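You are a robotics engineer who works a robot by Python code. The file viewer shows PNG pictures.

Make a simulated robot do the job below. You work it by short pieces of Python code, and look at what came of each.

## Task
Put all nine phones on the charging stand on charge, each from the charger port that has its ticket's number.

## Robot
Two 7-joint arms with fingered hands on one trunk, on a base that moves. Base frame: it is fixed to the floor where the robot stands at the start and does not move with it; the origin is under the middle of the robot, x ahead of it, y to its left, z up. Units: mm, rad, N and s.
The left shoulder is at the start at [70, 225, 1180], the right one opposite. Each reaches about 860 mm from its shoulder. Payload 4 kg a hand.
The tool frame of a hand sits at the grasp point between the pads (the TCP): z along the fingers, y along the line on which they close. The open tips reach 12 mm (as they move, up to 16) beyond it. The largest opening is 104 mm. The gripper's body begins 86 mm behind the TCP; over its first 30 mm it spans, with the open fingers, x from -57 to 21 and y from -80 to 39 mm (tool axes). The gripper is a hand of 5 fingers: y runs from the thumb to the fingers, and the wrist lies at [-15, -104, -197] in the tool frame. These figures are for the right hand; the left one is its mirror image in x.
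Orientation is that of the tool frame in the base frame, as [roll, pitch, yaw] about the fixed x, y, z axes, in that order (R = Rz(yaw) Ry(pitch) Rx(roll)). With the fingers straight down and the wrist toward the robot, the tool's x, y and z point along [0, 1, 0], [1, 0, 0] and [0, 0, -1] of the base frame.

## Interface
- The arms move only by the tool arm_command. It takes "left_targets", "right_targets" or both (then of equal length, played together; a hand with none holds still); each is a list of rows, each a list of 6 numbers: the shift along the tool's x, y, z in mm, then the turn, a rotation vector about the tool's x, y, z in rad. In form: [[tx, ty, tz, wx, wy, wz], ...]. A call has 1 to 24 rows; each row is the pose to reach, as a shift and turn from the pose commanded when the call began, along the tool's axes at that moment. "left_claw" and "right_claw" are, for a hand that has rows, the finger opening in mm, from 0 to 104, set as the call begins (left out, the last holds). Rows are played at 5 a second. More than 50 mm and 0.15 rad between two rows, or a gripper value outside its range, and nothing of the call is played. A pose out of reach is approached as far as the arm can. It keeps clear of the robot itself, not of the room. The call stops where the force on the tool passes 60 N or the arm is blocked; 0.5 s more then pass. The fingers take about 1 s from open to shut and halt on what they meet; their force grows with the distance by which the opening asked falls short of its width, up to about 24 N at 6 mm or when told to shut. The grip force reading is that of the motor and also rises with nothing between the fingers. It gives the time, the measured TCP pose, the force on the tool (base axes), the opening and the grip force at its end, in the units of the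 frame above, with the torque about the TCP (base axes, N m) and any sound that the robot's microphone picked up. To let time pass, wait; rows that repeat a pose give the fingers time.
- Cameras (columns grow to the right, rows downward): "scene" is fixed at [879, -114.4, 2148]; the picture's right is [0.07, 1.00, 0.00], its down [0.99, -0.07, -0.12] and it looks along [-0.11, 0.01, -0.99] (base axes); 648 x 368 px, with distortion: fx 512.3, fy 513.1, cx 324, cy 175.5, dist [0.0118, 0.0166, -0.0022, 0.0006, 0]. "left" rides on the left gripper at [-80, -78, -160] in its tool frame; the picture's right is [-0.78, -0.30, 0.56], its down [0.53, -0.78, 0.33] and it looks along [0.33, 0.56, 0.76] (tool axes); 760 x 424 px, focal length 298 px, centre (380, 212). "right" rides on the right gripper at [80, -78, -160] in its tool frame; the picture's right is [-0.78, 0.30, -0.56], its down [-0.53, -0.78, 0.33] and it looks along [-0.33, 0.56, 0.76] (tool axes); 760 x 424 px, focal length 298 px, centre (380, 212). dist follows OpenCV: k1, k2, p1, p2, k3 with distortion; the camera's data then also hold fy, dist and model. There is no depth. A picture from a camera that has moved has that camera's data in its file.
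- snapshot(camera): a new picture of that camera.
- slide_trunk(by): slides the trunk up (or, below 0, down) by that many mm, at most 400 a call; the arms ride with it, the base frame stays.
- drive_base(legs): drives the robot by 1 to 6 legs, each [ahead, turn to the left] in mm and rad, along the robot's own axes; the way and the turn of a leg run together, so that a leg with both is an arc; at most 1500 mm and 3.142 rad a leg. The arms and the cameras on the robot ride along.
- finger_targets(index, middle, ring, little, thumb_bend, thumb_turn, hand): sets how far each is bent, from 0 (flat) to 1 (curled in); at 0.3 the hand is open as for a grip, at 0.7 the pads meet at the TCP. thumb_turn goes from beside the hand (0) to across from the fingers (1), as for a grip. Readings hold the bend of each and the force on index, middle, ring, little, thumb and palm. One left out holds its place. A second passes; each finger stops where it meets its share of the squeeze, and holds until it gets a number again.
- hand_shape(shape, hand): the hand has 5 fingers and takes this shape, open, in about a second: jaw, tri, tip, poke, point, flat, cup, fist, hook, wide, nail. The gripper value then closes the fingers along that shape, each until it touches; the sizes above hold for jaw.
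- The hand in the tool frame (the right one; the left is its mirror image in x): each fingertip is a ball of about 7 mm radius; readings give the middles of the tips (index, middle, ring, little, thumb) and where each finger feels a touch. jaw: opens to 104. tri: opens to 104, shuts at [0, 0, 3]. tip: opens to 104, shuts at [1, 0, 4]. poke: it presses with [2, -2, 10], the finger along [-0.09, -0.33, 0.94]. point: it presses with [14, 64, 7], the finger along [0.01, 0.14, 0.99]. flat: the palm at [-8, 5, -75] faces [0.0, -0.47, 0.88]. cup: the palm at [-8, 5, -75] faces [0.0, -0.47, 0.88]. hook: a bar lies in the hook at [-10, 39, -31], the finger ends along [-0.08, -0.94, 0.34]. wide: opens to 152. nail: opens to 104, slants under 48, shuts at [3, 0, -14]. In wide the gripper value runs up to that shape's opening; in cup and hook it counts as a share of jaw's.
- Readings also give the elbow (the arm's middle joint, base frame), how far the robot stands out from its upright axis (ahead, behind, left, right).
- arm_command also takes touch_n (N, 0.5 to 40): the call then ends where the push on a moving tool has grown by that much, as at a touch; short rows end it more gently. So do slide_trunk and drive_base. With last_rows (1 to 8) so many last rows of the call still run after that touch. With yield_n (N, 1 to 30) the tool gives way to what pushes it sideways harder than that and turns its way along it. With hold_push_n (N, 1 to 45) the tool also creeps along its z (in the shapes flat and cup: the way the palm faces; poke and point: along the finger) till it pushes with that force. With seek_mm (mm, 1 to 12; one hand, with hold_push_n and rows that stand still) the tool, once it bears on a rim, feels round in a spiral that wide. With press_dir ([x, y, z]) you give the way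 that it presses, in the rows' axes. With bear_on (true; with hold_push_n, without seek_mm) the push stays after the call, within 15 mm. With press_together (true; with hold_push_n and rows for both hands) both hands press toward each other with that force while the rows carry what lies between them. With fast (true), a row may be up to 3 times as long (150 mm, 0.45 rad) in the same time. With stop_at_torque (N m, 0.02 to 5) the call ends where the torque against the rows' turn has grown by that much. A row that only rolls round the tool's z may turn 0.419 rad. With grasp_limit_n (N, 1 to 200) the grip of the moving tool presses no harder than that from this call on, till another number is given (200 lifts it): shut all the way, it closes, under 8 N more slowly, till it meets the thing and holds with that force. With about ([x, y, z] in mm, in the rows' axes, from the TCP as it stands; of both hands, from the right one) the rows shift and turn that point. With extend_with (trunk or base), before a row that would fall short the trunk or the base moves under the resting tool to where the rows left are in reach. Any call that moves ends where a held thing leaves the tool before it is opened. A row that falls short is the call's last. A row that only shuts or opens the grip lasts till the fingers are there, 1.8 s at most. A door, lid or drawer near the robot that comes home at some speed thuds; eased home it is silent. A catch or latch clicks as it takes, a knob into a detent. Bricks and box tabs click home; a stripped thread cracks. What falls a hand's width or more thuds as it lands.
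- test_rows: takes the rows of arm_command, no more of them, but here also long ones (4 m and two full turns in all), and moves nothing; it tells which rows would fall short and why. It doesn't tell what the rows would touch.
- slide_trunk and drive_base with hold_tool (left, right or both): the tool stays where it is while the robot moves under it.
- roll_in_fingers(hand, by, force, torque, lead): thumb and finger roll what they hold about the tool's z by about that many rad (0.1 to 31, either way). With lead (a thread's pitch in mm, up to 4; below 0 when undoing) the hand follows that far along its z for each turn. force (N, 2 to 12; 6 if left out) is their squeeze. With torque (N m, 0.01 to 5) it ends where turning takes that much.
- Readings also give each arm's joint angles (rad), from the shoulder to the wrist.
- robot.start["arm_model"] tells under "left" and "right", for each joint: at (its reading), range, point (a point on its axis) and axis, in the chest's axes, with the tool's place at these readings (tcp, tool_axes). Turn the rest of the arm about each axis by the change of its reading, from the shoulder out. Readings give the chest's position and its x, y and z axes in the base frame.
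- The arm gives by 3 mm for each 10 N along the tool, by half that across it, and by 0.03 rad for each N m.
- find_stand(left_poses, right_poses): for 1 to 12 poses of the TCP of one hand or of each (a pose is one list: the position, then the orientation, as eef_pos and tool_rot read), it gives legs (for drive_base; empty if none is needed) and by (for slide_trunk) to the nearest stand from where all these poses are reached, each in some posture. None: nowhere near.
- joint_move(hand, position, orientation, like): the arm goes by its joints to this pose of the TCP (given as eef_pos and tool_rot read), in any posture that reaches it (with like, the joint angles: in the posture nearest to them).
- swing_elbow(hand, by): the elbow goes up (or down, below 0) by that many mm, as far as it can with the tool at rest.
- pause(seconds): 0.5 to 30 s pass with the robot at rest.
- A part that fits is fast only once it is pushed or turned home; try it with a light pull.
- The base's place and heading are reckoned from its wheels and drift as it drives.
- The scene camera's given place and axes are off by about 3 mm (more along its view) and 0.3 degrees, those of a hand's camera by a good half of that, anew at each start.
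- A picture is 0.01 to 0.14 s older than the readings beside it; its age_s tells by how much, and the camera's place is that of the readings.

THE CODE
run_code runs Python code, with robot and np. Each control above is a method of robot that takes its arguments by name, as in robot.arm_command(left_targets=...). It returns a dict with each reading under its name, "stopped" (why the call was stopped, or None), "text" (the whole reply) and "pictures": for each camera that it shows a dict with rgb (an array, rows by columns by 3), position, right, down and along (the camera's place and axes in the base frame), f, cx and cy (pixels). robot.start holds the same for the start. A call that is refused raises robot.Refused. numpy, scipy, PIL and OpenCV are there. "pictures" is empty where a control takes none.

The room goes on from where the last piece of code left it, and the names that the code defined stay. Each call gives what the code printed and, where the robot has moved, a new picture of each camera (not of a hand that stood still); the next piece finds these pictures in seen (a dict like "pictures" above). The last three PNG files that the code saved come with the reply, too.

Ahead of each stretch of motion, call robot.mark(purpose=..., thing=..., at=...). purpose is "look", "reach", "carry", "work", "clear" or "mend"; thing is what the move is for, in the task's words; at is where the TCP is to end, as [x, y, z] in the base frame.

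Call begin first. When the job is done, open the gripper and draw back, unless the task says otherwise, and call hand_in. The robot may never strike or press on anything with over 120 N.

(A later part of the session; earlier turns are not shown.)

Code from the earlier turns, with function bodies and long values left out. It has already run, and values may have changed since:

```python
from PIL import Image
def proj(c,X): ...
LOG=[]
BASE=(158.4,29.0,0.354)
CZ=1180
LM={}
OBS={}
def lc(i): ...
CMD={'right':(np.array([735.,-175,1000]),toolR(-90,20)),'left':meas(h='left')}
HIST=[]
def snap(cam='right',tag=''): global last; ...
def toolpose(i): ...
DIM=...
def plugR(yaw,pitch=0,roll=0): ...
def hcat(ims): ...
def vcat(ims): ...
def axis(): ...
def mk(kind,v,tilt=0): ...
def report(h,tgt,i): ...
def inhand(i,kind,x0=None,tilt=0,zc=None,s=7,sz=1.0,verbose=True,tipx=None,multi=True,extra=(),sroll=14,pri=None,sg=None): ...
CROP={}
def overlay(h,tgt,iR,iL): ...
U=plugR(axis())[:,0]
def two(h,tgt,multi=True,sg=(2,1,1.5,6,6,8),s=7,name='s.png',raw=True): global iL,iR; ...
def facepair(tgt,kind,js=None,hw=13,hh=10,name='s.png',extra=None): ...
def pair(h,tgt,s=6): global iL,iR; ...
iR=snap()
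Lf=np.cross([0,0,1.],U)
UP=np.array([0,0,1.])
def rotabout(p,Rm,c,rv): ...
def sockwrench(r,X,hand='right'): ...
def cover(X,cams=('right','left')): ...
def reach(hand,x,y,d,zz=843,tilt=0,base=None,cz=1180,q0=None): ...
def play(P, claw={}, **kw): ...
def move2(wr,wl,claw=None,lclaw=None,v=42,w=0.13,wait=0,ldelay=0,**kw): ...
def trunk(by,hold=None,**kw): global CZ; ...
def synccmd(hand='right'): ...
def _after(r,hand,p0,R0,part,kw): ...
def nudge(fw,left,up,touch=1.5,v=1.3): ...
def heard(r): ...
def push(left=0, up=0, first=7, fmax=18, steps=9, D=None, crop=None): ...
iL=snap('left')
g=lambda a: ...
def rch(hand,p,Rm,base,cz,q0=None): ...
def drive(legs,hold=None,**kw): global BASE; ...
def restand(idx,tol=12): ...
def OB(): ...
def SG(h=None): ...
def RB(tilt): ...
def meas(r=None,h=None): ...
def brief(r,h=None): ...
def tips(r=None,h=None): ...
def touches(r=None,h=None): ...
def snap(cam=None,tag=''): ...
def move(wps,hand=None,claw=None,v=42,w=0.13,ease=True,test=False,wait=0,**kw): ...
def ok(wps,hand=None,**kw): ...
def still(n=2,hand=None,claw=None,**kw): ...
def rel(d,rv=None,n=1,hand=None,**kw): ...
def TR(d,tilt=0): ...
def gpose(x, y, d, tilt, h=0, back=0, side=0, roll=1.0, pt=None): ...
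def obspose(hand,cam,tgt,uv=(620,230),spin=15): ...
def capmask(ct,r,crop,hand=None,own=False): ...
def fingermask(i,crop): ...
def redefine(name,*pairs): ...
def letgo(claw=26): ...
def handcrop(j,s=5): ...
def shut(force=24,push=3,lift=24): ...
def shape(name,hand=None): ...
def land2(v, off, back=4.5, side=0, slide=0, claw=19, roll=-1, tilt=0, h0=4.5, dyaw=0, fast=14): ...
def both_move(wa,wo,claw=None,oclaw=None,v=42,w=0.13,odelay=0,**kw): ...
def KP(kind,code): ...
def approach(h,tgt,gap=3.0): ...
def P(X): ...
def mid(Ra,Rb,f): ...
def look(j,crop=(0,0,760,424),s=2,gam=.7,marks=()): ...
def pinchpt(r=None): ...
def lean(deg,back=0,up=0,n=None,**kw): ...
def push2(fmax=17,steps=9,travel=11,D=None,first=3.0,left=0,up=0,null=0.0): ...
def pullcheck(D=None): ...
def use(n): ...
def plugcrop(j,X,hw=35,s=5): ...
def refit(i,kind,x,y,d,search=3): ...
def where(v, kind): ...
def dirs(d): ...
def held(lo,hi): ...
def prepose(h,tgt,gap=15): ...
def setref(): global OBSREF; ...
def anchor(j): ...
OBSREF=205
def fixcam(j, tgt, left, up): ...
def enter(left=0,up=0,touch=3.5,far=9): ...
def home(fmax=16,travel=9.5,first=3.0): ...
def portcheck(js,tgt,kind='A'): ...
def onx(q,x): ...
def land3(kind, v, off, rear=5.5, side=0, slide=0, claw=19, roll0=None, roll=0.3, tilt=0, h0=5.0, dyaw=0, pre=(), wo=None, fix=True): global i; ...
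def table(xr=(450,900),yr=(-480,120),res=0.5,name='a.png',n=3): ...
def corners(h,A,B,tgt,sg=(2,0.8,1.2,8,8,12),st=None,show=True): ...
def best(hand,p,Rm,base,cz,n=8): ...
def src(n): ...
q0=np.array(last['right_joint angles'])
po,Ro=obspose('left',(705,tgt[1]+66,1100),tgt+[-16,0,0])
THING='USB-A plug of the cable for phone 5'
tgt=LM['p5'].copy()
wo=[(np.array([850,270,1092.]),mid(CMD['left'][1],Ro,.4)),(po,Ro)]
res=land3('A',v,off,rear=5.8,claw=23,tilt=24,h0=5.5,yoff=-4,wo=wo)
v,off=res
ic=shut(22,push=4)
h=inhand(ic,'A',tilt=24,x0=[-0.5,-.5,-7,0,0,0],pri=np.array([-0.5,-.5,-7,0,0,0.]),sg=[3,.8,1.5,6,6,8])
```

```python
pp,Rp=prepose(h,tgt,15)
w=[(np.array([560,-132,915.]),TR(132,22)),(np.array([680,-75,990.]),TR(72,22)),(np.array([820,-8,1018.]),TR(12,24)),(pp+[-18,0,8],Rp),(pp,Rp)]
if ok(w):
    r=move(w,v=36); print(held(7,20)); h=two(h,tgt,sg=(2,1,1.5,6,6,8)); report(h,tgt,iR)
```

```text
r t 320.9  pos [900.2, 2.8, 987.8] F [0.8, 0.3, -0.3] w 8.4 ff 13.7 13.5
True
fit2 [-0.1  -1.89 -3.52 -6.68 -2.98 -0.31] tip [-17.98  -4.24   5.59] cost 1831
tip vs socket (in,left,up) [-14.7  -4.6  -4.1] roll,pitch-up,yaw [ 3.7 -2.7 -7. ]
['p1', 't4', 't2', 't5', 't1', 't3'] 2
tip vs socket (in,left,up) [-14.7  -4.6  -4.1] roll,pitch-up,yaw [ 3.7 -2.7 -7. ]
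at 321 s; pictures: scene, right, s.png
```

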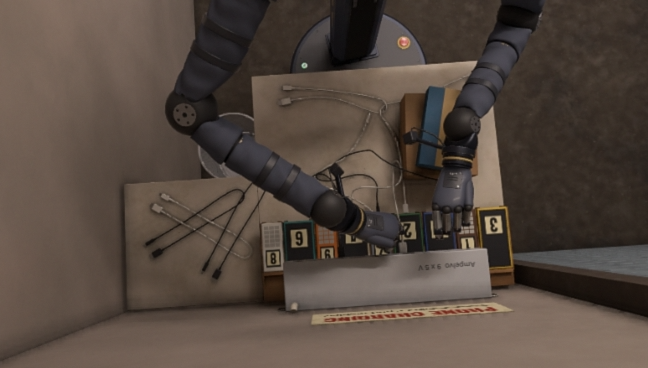

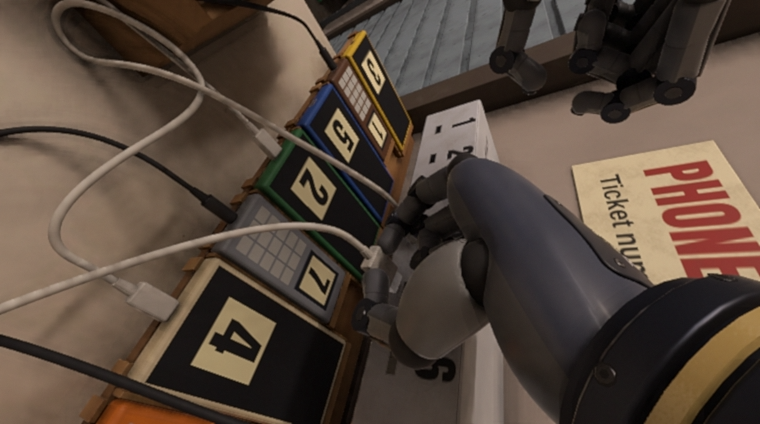

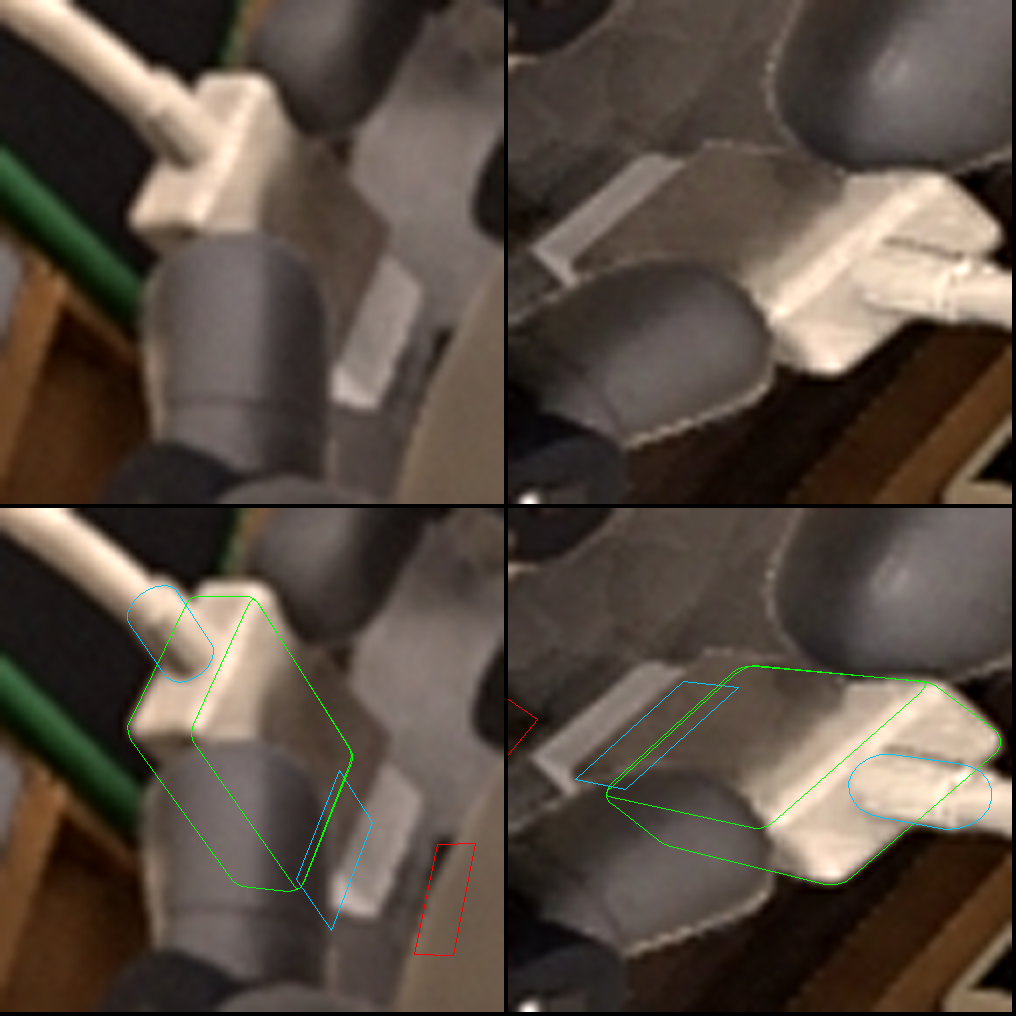

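```python
h=mk('A',[-1,0,-4.8,0,0,-3],24)
h=corners(h,{'RL':(262,78),'RR':(197,222),'RRb':(132,218),'RLb':(200,78,2),'FL':(388,232),'TL':(422,292),'TR':(376,407)},
 {'FL':(572,272,1.5),'FR':(706,143),'TL':(533,250),'TR':(648,155),'RR':(932,174),'RL':(775,315),'RLb':(835,372),'RRb':(1000,238)},tgt)
facepair(tgt,'A')
Image.fromarray(look(iL,s=2,marks=[tgt])).save('t.png')
```

```text
corners [-1.42 -0.45 -4.64 -4.32  3.97  2.01] tool shift [ 0.03 -1.29 -0.71] tip [-20.35  -1.97   2.26] res 1.4
tip vs socket (in,left,up) [-13.9  -3.9  -0.6] roll,pitch-up,yaw [ 6.   4.4 -5.1]
at 321 s; pictures: o.png, s.png, t.png
```

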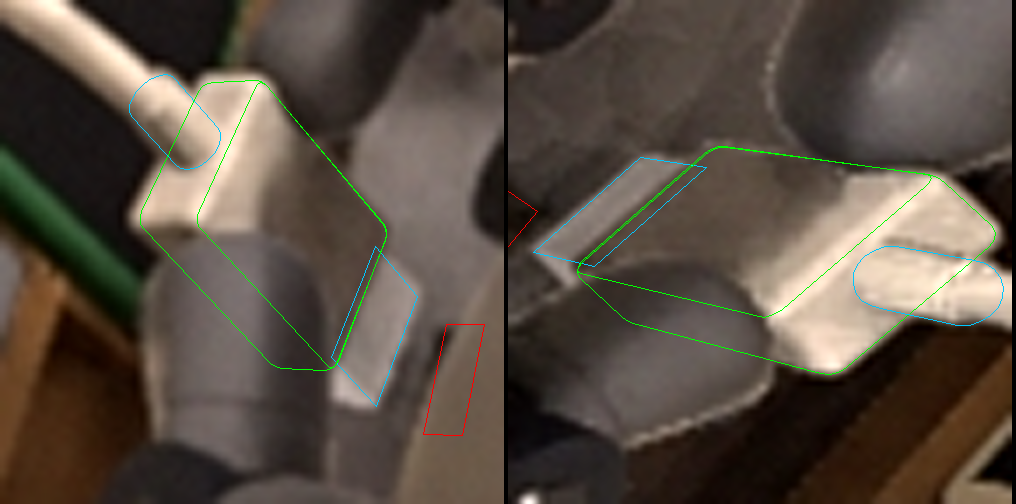

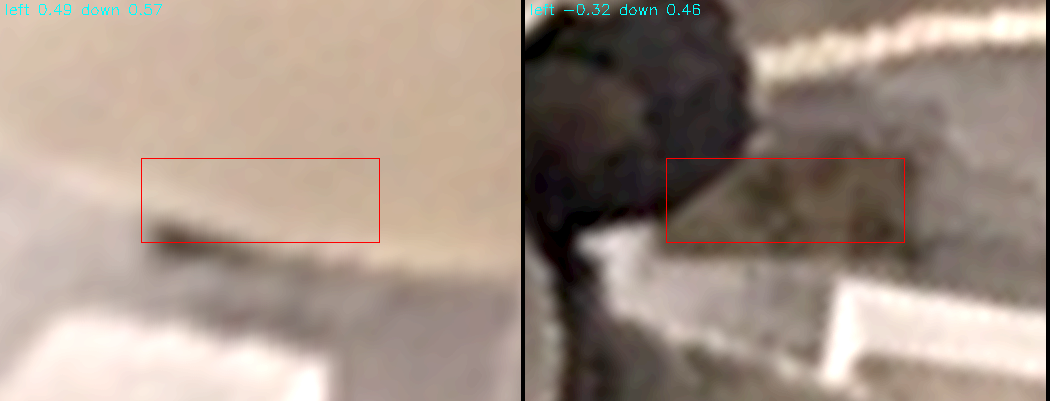

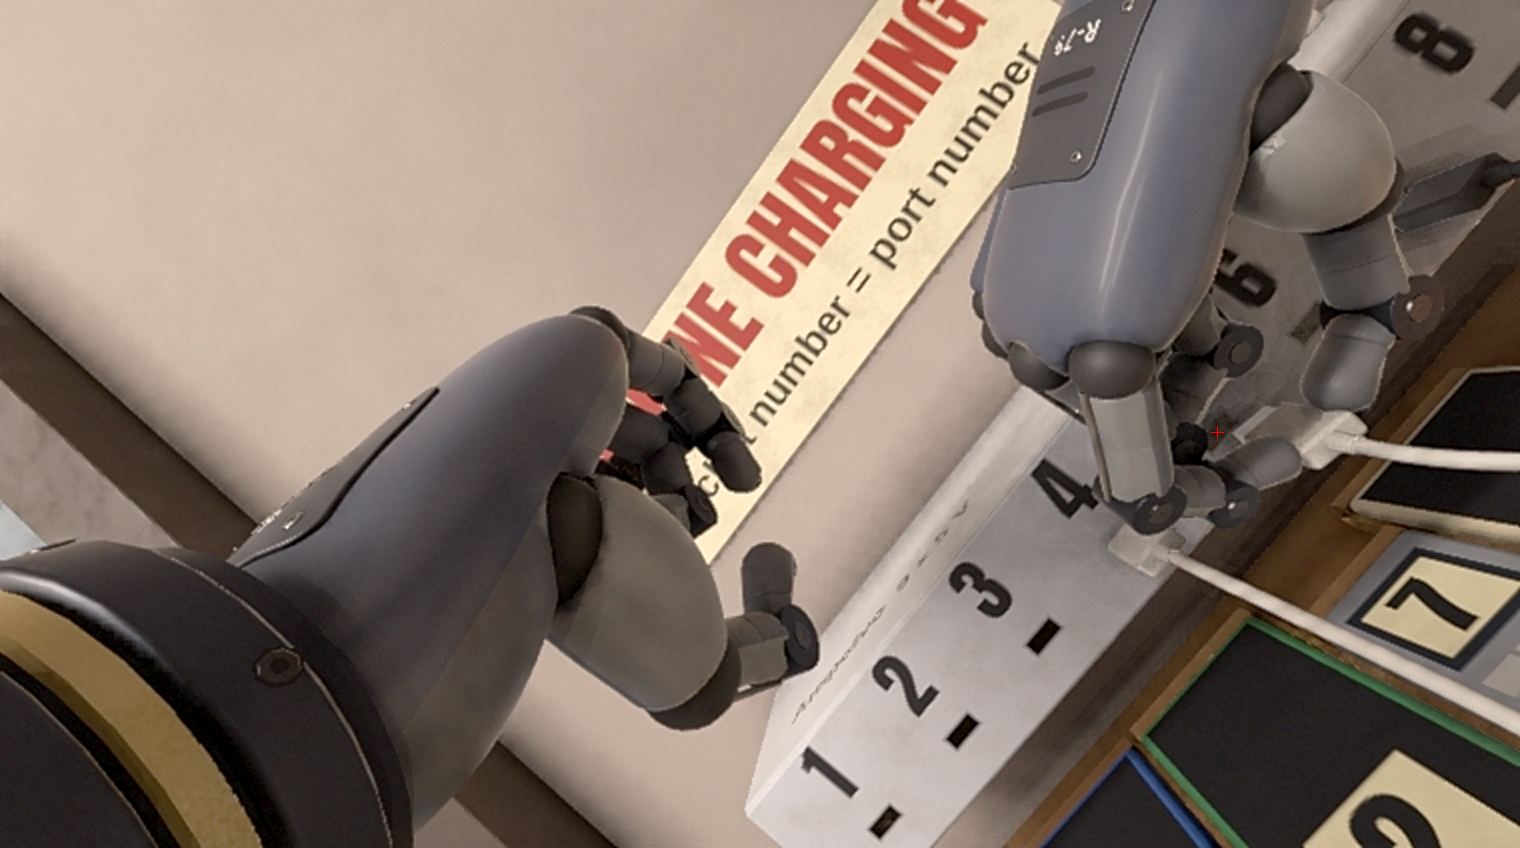

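```python
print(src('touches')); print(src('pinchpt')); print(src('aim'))
print(np.array(last['right_fingertips']))
import re
print(type(HIST),len(HIST))
for k,r in enumerate(HIST):
    if not isinstance(r,dict): print(type(r)); break
    ff=r.get('right_finger forces')
    if ff is not None and max(ff[1:4])>0.8:
        p,Rm=meas(r,'right'); print(k,r['time'],p.round(1),'tilt',round(np.degrees(np.arcsin(-Rm[2,0])),1),ff,[ (kk,r[kk]) for kk in r if 'touch' in kk and 'right' in kk])
```

```text
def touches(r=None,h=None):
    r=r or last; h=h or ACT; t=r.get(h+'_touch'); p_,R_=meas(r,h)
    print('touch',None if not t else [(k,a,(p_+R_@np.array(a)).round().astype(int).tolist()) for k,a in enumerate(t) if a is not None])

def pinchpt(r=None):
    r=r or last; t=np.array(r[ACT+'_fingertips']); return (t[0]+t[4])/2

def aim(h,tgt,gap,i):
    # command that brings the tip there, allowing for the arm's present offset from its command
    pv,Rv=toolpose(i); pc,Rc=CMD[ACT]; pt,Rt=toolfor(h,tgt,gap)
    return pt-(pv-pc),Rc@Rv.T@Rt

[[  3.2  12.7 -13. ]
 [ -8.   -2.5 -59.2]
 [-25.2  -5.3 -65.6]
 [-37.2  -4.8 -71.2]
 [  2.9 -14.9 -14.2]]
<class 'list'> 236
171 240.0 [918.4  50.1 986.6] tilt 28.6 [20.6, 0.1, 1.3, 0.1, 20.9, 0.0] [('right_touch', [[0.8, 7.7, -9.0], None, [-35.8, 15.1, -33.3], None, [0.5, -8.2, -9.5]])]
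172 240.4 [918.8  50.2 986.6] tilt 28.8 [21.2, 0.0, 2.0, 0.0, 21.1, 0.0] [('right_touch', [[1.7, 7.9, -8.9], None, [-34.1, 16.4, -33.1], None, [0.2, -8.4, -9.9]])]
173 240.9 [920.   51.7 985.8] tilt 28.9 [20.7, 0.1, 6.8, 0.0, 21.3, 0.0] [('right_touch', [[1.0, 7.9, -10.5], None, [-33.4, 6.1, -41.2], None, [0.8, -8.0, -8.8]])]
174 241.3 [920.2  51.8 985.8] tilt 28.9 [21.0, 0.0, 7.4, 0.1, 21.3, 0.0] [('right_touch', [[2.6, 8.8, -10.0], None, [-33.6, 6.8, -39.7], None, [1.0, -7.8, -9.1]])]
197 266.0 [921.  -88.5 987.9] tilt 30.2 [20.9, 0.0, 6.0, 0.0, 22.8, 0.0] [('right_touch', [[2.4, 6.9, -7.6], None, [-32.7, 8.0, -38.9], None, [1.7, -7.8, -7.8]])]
at 321 s; pictures: none, as the robot has not moved
```

```python
tgt=LM['p5']-0.4*Lf-0.65*UP
hq=dict(h); hq['R']=RB(24)@plugR(h['v'][3],h['v'][4]-6.5,h['v'][5]-1.5)
robot.mark(purpose='work',thing='plug into port 5',at=[922,4,987])
r=approach(hq,tgt,3.2); touches()
```

```text
r t 322.5  pos [909.9, 5.8, 986.9] F [0.3, -0.1, -0.8] w 8.9 ff 9.7 9.4
tips [  3.2  12.7 -13. ] [  2.9 -14.9 -14.2]
tool [911.39   5.37 986.98] cmd [910.34   5.89 988.91]
tip vs socket (in,left,up) [-3.   1.2  0.3] roll,pitch-up,yaw [-0.1  0.1  0.1]
touch [(0, [1.2, 6.5, -8.7], [905, 12, 994]), (4, [0.9, -8.5, -9.1], [906, -3, 995])]
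at 322 s; pictures: scene, right, s.png
```

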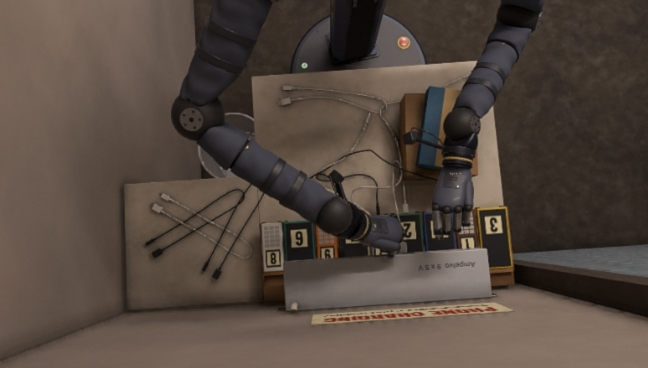

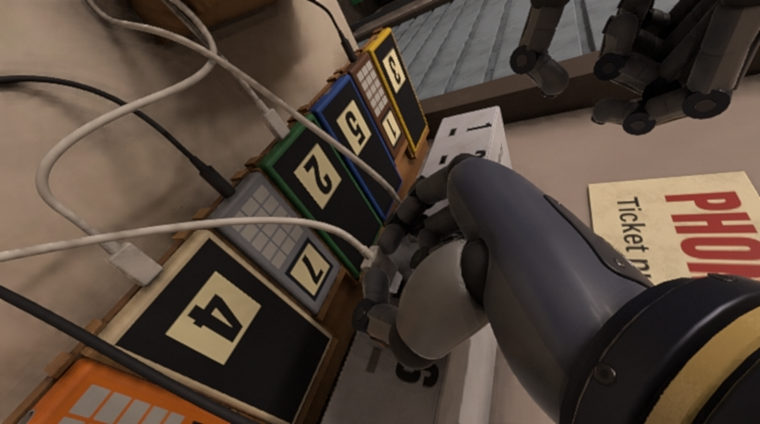

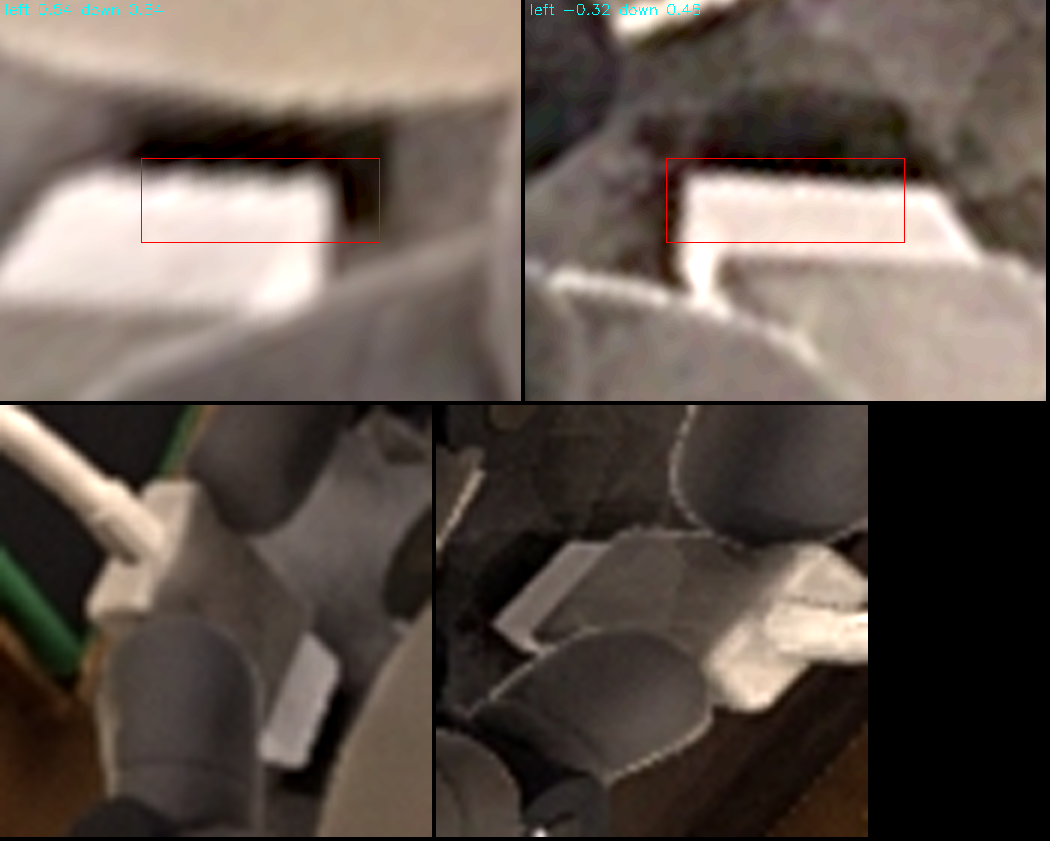

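```python
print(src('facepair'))
def avg(j,n=4):
    e=LOG[j]; ims=[e['c']['rgb']]+[LOG[snap(e['cam'])]['c']['rgb'] for _ in range(n-1)]
    print('diff',np.abs(ims[1].astype(float)-ims[2]).mean().round(2))
    e['c']=dict(e['c']); e['c']['rgb']=np.mean(ims,0).round().astype(np.uint8)
avg(iR,6); avg(iL,6)
print([k[1] for k in OBS if k[0]==iR],[k[1] for k in OBS if k[0]==iL],LOG[iL]['pn'])
facepair(tgt,'A',hw=14,hh=12)
a=[]
for j in (iR,iL):
    u_=proj(lc(j),tgt).round().astype(int); a.append(look(j,(u_[0]-30,u_[1]-30,u_[0]+30,u_[1]+30),9,gam=.5,marks=[tgt]))
Image.fromarray(hcat(a)).save('t.png')
```

```text
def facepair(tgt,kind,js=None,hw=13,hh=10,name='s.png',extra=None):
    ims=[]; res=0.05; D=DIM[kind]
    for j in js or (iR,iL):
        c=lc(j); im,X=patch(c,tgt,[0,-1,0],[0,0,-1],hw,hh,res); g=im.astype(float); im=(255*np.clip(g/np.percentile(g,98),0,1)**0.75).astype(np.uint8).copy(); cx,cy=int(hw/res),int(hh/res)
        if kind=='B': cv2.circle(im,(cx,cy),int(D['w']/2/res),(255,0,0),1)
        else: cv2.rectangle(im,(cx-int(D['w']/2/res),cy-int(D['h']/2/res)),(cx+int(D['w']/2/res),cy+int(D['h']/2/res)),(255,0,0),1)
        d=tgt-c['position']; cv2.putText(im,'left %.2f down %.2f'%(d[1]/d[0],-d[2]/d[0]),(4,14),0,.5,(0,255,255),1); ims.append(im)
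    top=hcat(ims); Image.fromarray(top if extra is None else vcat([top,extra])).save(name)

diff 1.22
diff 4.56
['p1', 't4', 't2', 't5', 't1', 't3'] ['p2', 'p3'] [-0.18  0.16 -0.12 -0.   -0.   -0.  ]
at 322 s; pictures: s.png, t.png
```

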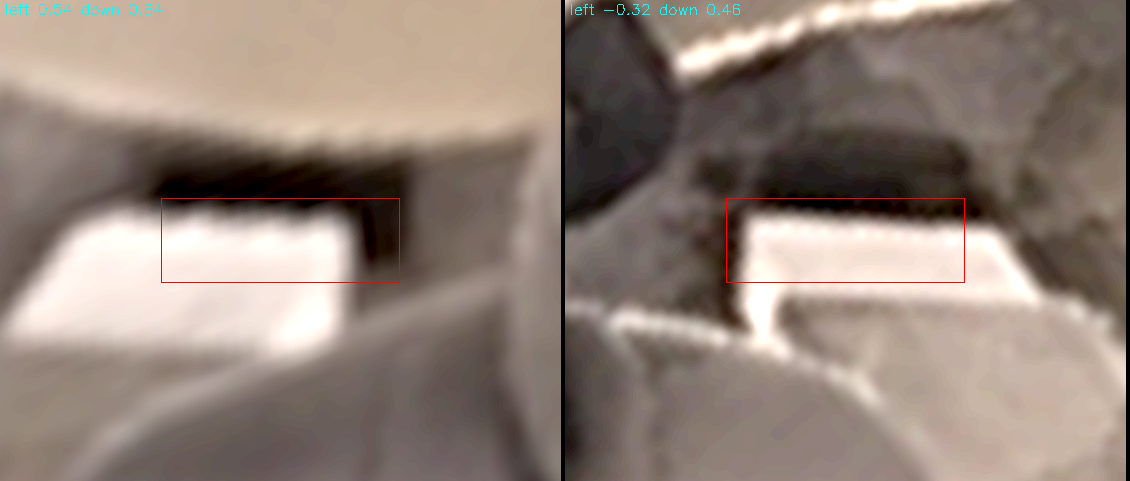

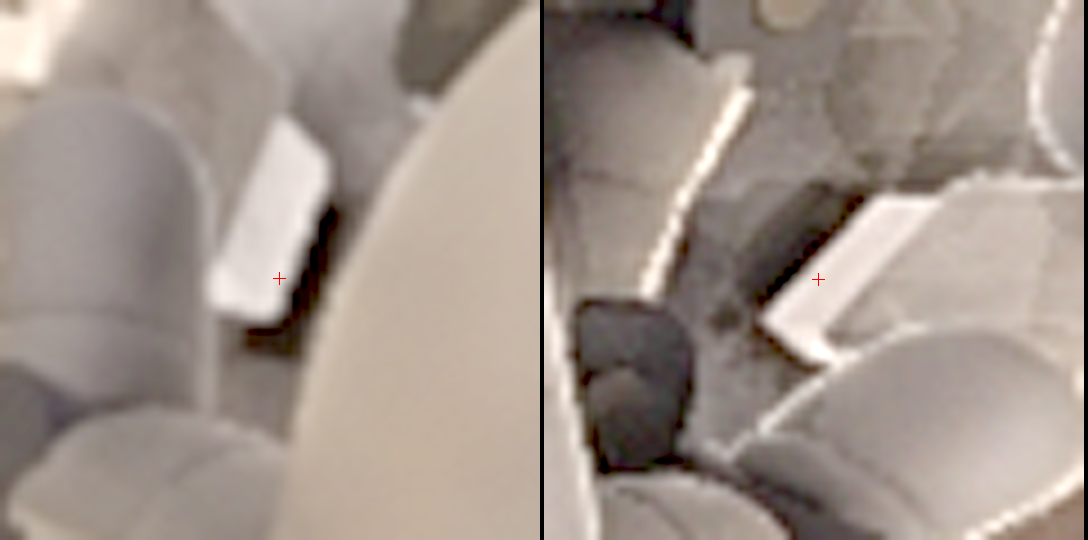

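```python
js=[j for j in range(OBSREF,len(LOG)) if LOG[j]['cam']=='left']; print(js,iL,[LOG[j]['c']['position'].round(1).tolist() for j in js[:4]])
facepair(tgt,'A',js=[js[0],js[1],iL],hw=11,hh=12)
a=[]
for j in (js[0],js[1],iL):
    a.append(look(j,(500,180,640,340),3,gam=.6,marks=[tgt,LM['p3'],LM['p2']]))
Image.fromarray(hcat(a)).save('t.png')
```

```text
[278, 283, 285, 291, 292, 293, 294, 295] 285 [[707.2, 73.6, 1098.8], [706.9, 73.5, 1098.5], [706.9, 73.5, 1098.5], [707.2, 73.7, 1098.8]]
at 322 s; pictures: s.png, t.png
```

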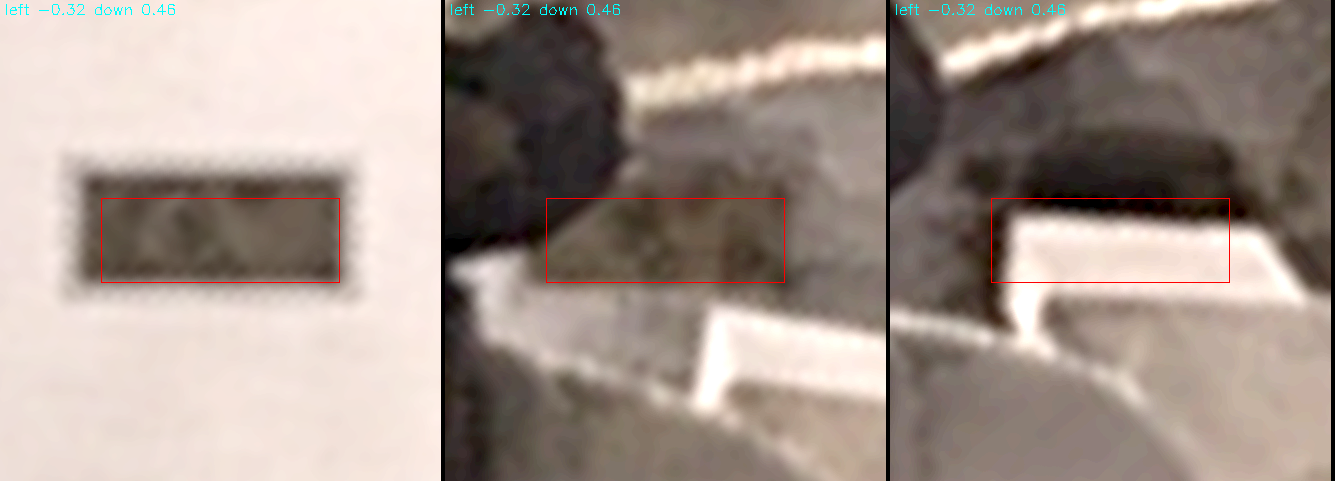

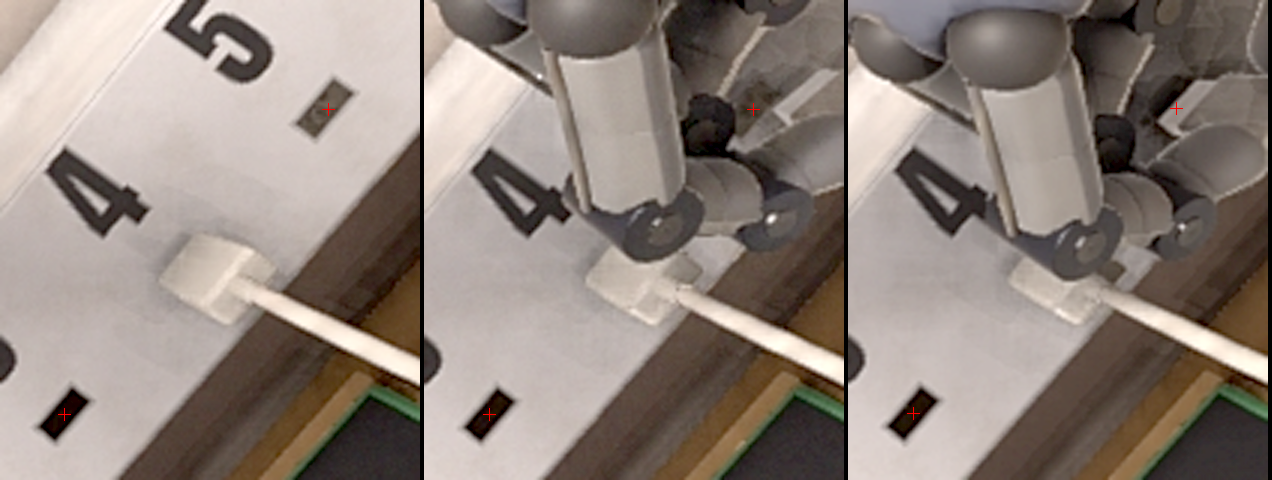

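```python
tgt=LM['p5'].copy()
def crops(h,s=8,hw=32,gam=.7):
    pv,Rv=toolpose(iR); P_=pv+Rv@(h['p']+h['R'][:,0]*4); ims=[]
    for j in(iR,iL):
        u_=proj(lc(j),P_).round().astype(int); CROP[j]=(u_[0]-hw,u_[1]-hw,u_[0]+hw,u_[1]+hw,s); ims.append(look(j,CROP[j][:4],s,gam))
    Image.fromarray(vcat([hcat(ims),overlay(h,tgt,iR,iL)])).save('s.png')
crops(h,s=8,hw=34)
```

```text
at 322 s; pictures: s.png
```

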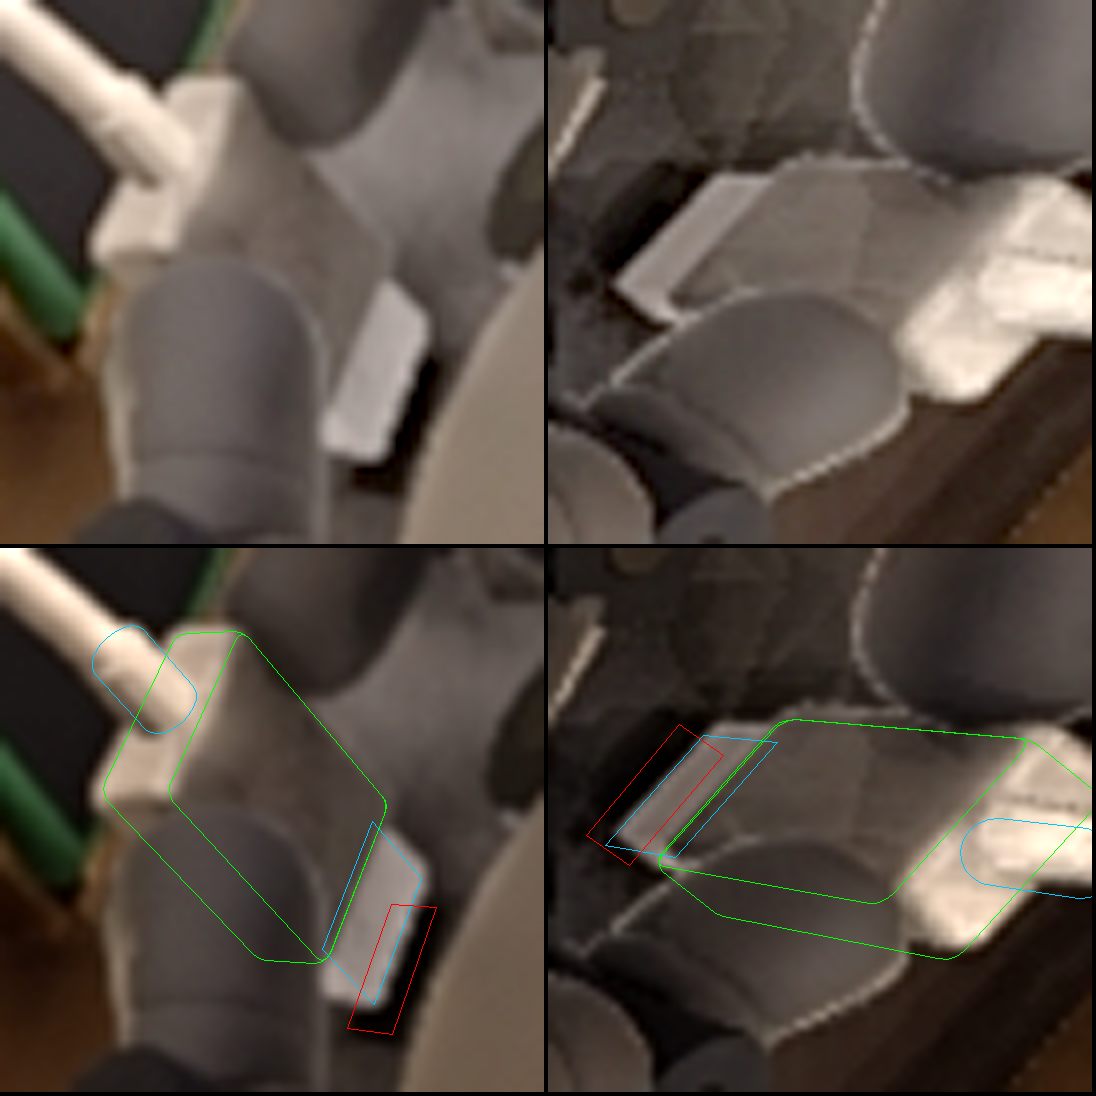

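```python
h=corners(h,{'RL':(236,80),'RR':(170,250),'RRb':(94,250),'FL':(392,255),'TL':(428,328),'TR':(381,459)},
 {'FL':(667,302,1.5),'FR':(800,157,1.5),'TL':(614,285),'TR':(716,175),'RR':(1045,178),'RL':(897,343),'RLb':(968,398)},tgt)
```

```text
corners [-1.38 -0.77 -4.98 -4.01  4.69  2.19] tool shift [-0.02 -0.93 -0.47] tip [-20.4   -2.18   1.68] res 0.8
tip vs socket (in,left,up) [-3.2 -0.4 -0.3] roll,pitch-up,yaw [1.6 7.3 0.4]
at 322 s; pictures: o.png
```

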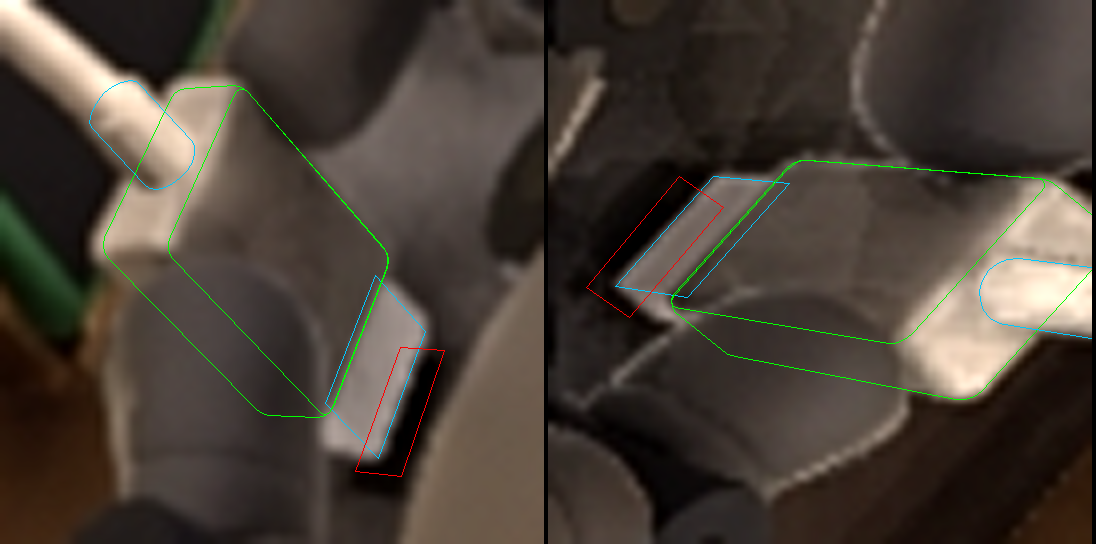

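```python
xs=meas()[0]
r=enter(0.3,0.15,touch=2.5,far=8); touches(); pair(h,tgt)
```

```text
r t 324.6 stopped in row 7 touch pos [916.5, 3.9, 986.8] F [-0.7, -1.0, 0.7] w 9.0 ff 12.7 12.9
tips [  3.2  12.7 -13. ] [  2.9 -14.9 -14.2]
in 6.6
touch [(0, [-0.2, 7.0, -9.2], [912, 11, 995]), (4, [0.4, -8.9, -9.2], [913, -5, 995])]
tool [917.77   5.46 987.67] cmd [916.53   6.17 989.06]
tip vs socket (in,left,up) [3.2 0.7 0.9] roll,pitch-up,yaw [1.6 7.3 0.4]
at 325 s; pictures: scene, right, s.png
```

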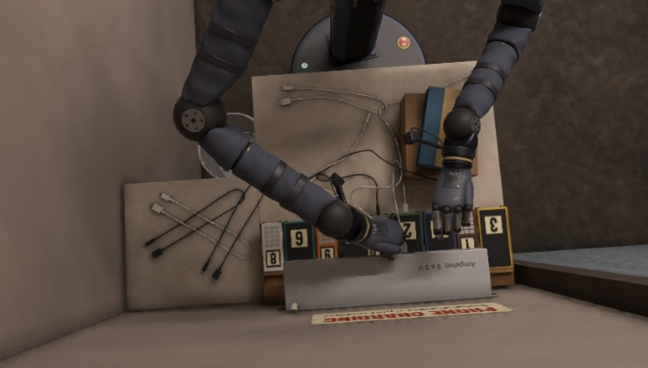

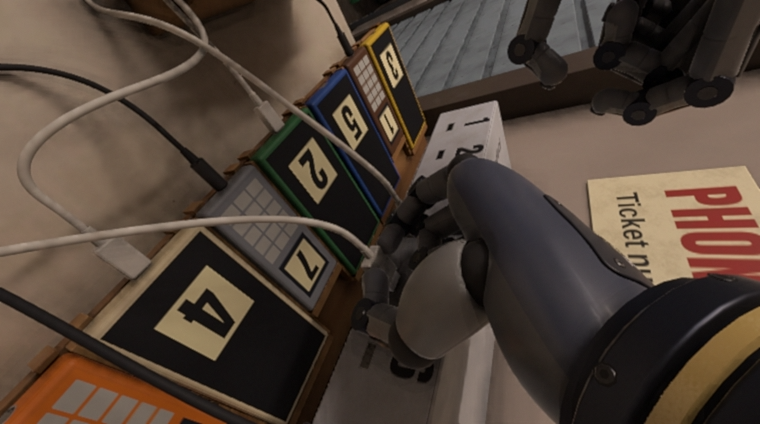

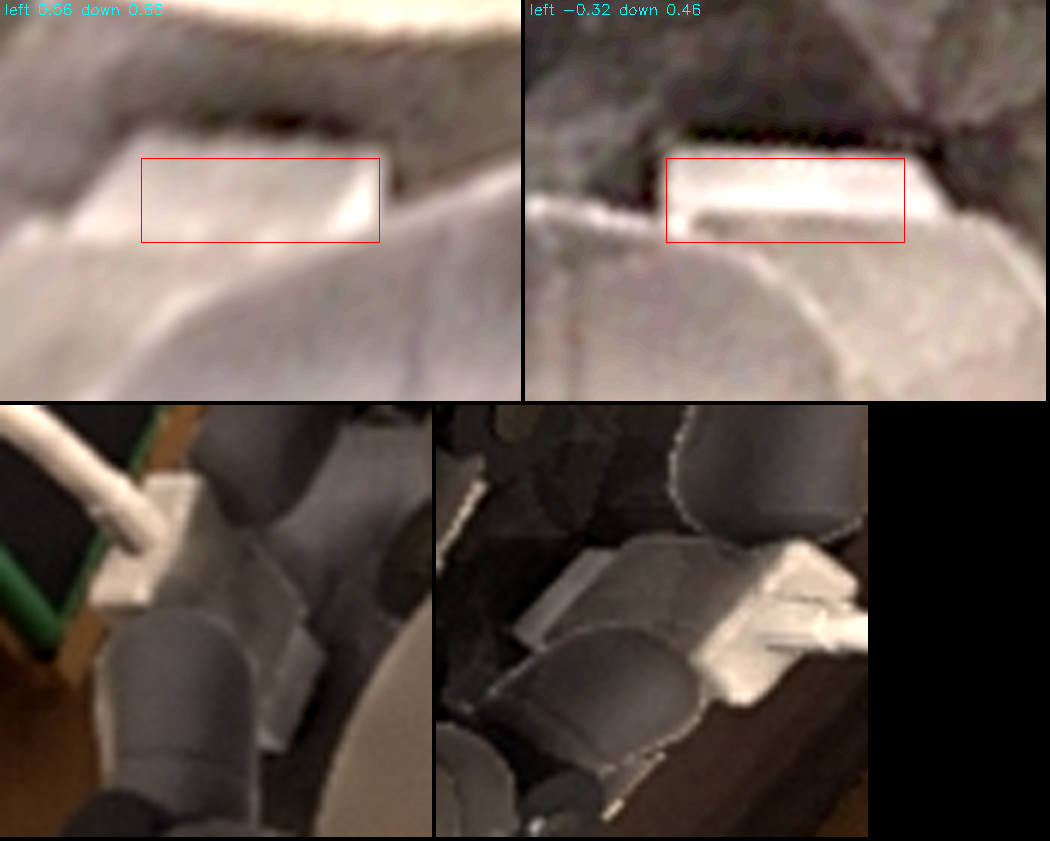

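```python
r=lean(12,back=0,up=2.6,n=5); tips(); touches(); pair(h,tgt)
```

```text
r t 326.0  pos [919.0, 4.9, 991.7] F [-1.4, -1.5, -1.7] w 8.9 ff 20.7 22.6
tilt 38.1
tips [  5.1  10.9 -12.8] [  1.4 -15.4 -14.8]
touch [(0, [1.8, 7.3, -8.8], [912, 12, 997]), (4, [0.9, -9.2, -8.7], [914, -5, 998])]
tool [918.43   5.5  991.4 ] cmd [918.58   6.35 993.71]
tip vs socket (in,left,up) [1.9 0.5 8.3] roll,pitch-up,yaw [ 2.6 18.9  0.2]
at 326 s; pictures: scene, right, s.png
```

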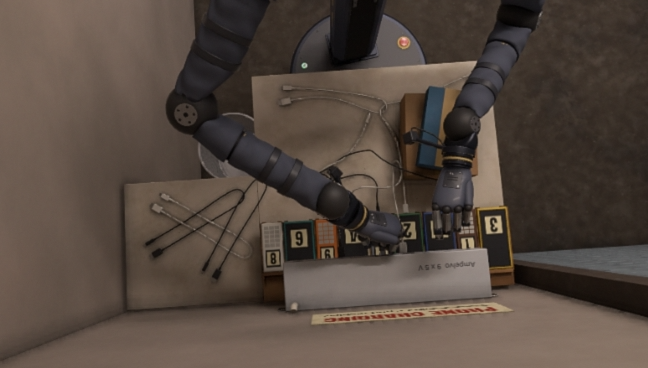

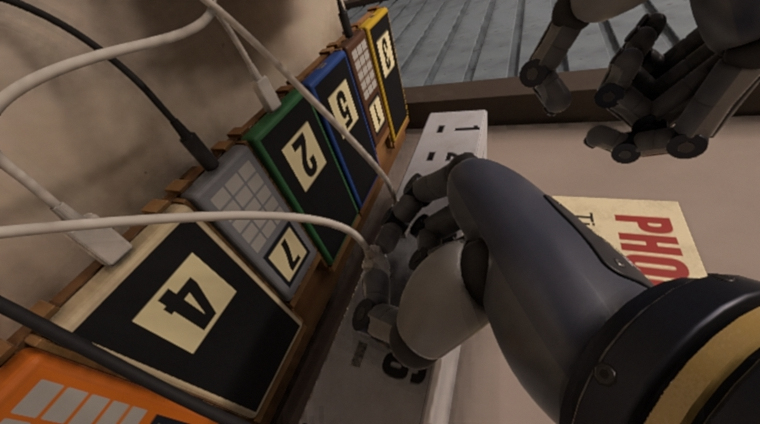

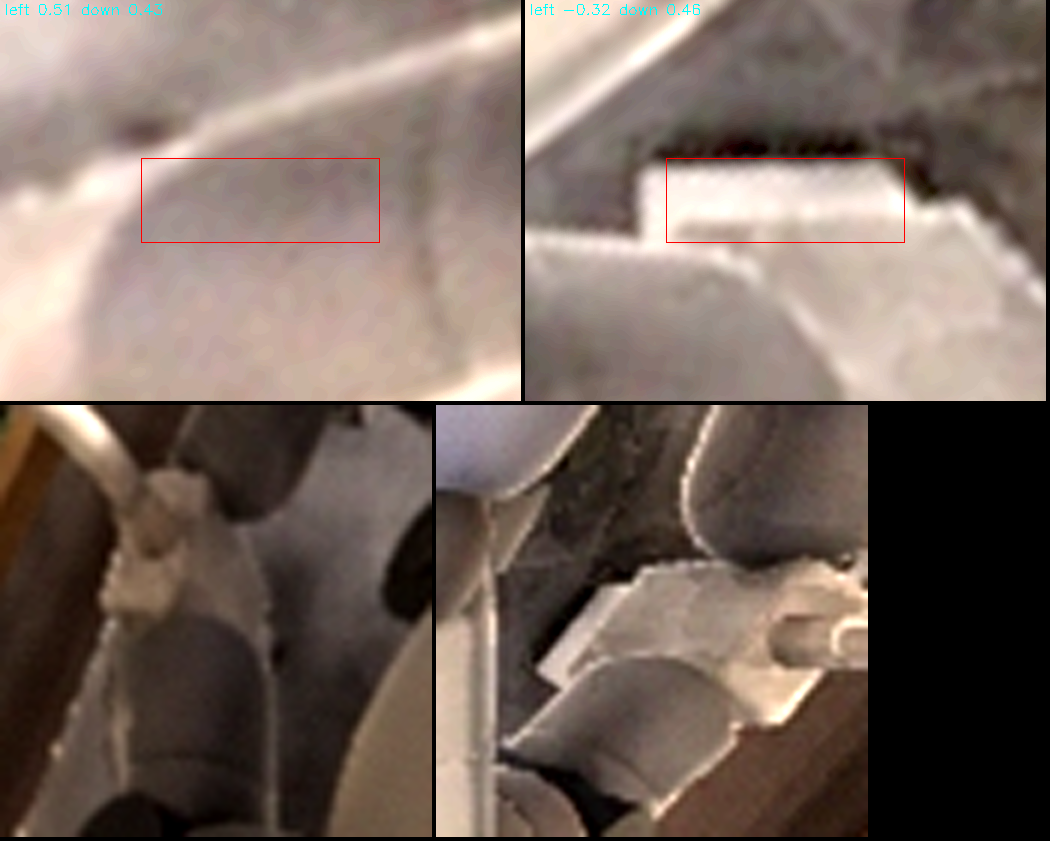

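```python
avg(iL,4); avg(iR,3)
Image.fromarray(hcat([look(iL,(530,180,680,300),5,gam=.6),look(iR,(345,170,445,290),5,gam=.55)])).save('s.png')
print(last['right_wrist_torque'],last['right_finger forces'],last['right_bend'],[k[1] for k in OBS if k[0]==iL],LOG[iL]['pn'])
```

```text
diff 2.3
diff 0.98
[0.0, -0.01, -0.02] [20.7, 0.1, 0.0, 0.1, 22.6, 0.1] [0.74, 1.0, 1.0, 1.0, 0.5, 1.0] ['p2', 'p3'] [-0.27 -0.11 -0.03 -0.   -0.   -0.  ]
at 326 s; pictures: s.png
```

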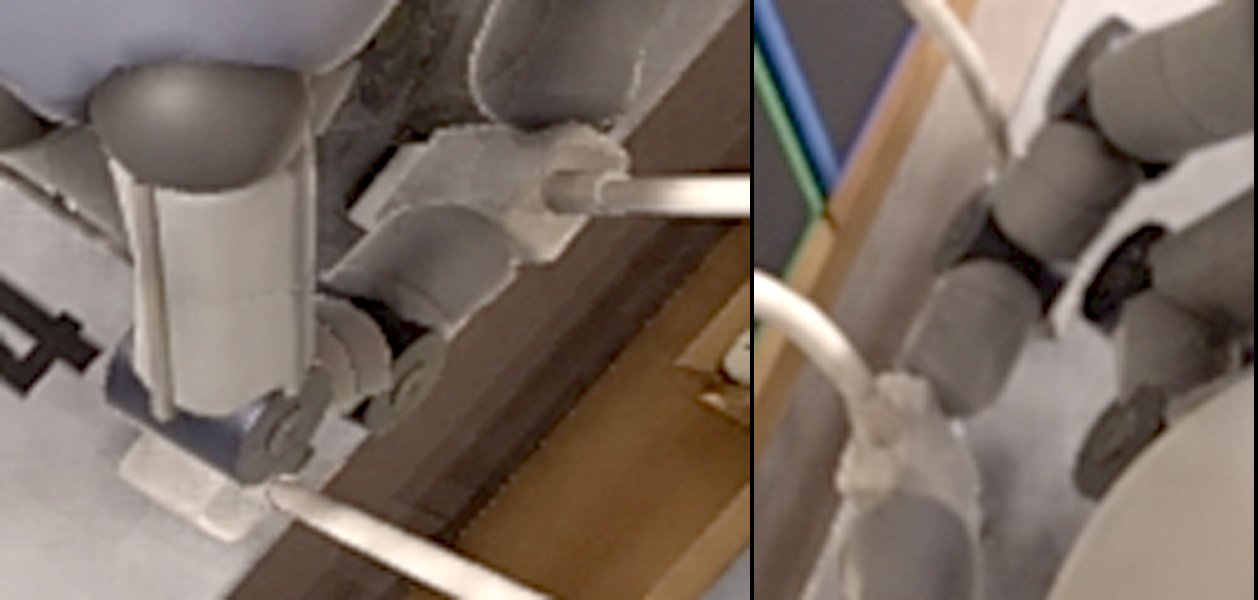

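```python
got=push2(fmax=16,steps=7,travel=7.5,first=2.6,left=-0.3,up=-0.3)
pair(h,tgt)
```

```text
r t 326.7  pos [918.2, 6.2, 992.8] F [-4.9, -1.7, -0.7] w 8.5 ff 20.4 23.2
r t 327.1  pos [920.6, 6.1, 991.4] F [-6.6, -2.3, -0.5] w 8.6 ff 20.5 23.1
r t 327.7  pos [922.9, 5.4, 991.8] F [-8.1, -3.4, -0.6] w 8.5 ff 20.7 23.7
r t 328.6  pos [923.6, 4.3, 992.8] F [-11.5, -3.0, -0.2] w 8.5 ff 21.5 25.0
r t 329.1  pos [927.6, 5.0, 992.0] F [-8.8, -2.7, 1.7] w 8.5 ff 21.6 24.0
['heard: snap'] in 8.6
travel 8.6
tips [  3.9  11.5 -12.6] [  3.6 -14.9 -14.7]
touch [(0, [3.3, 6.2, -8.1], [920, 11, 996]), (2, [-33.6, 16.4, -31.3], [934, 22, 1037]), (4, [2.1, -9.8, -8.0], [922, -5, 997])]
tool [927.43   5.3  992.53] cmd [931.19   5.97 993.41]
tip vs socket (in,left,up) [10.9  0.5  9.4] roll,pitch-up,yaw [ 2.6 19.   0.4]
at 330 s; pictures: scene, right, t.png, s.png
```

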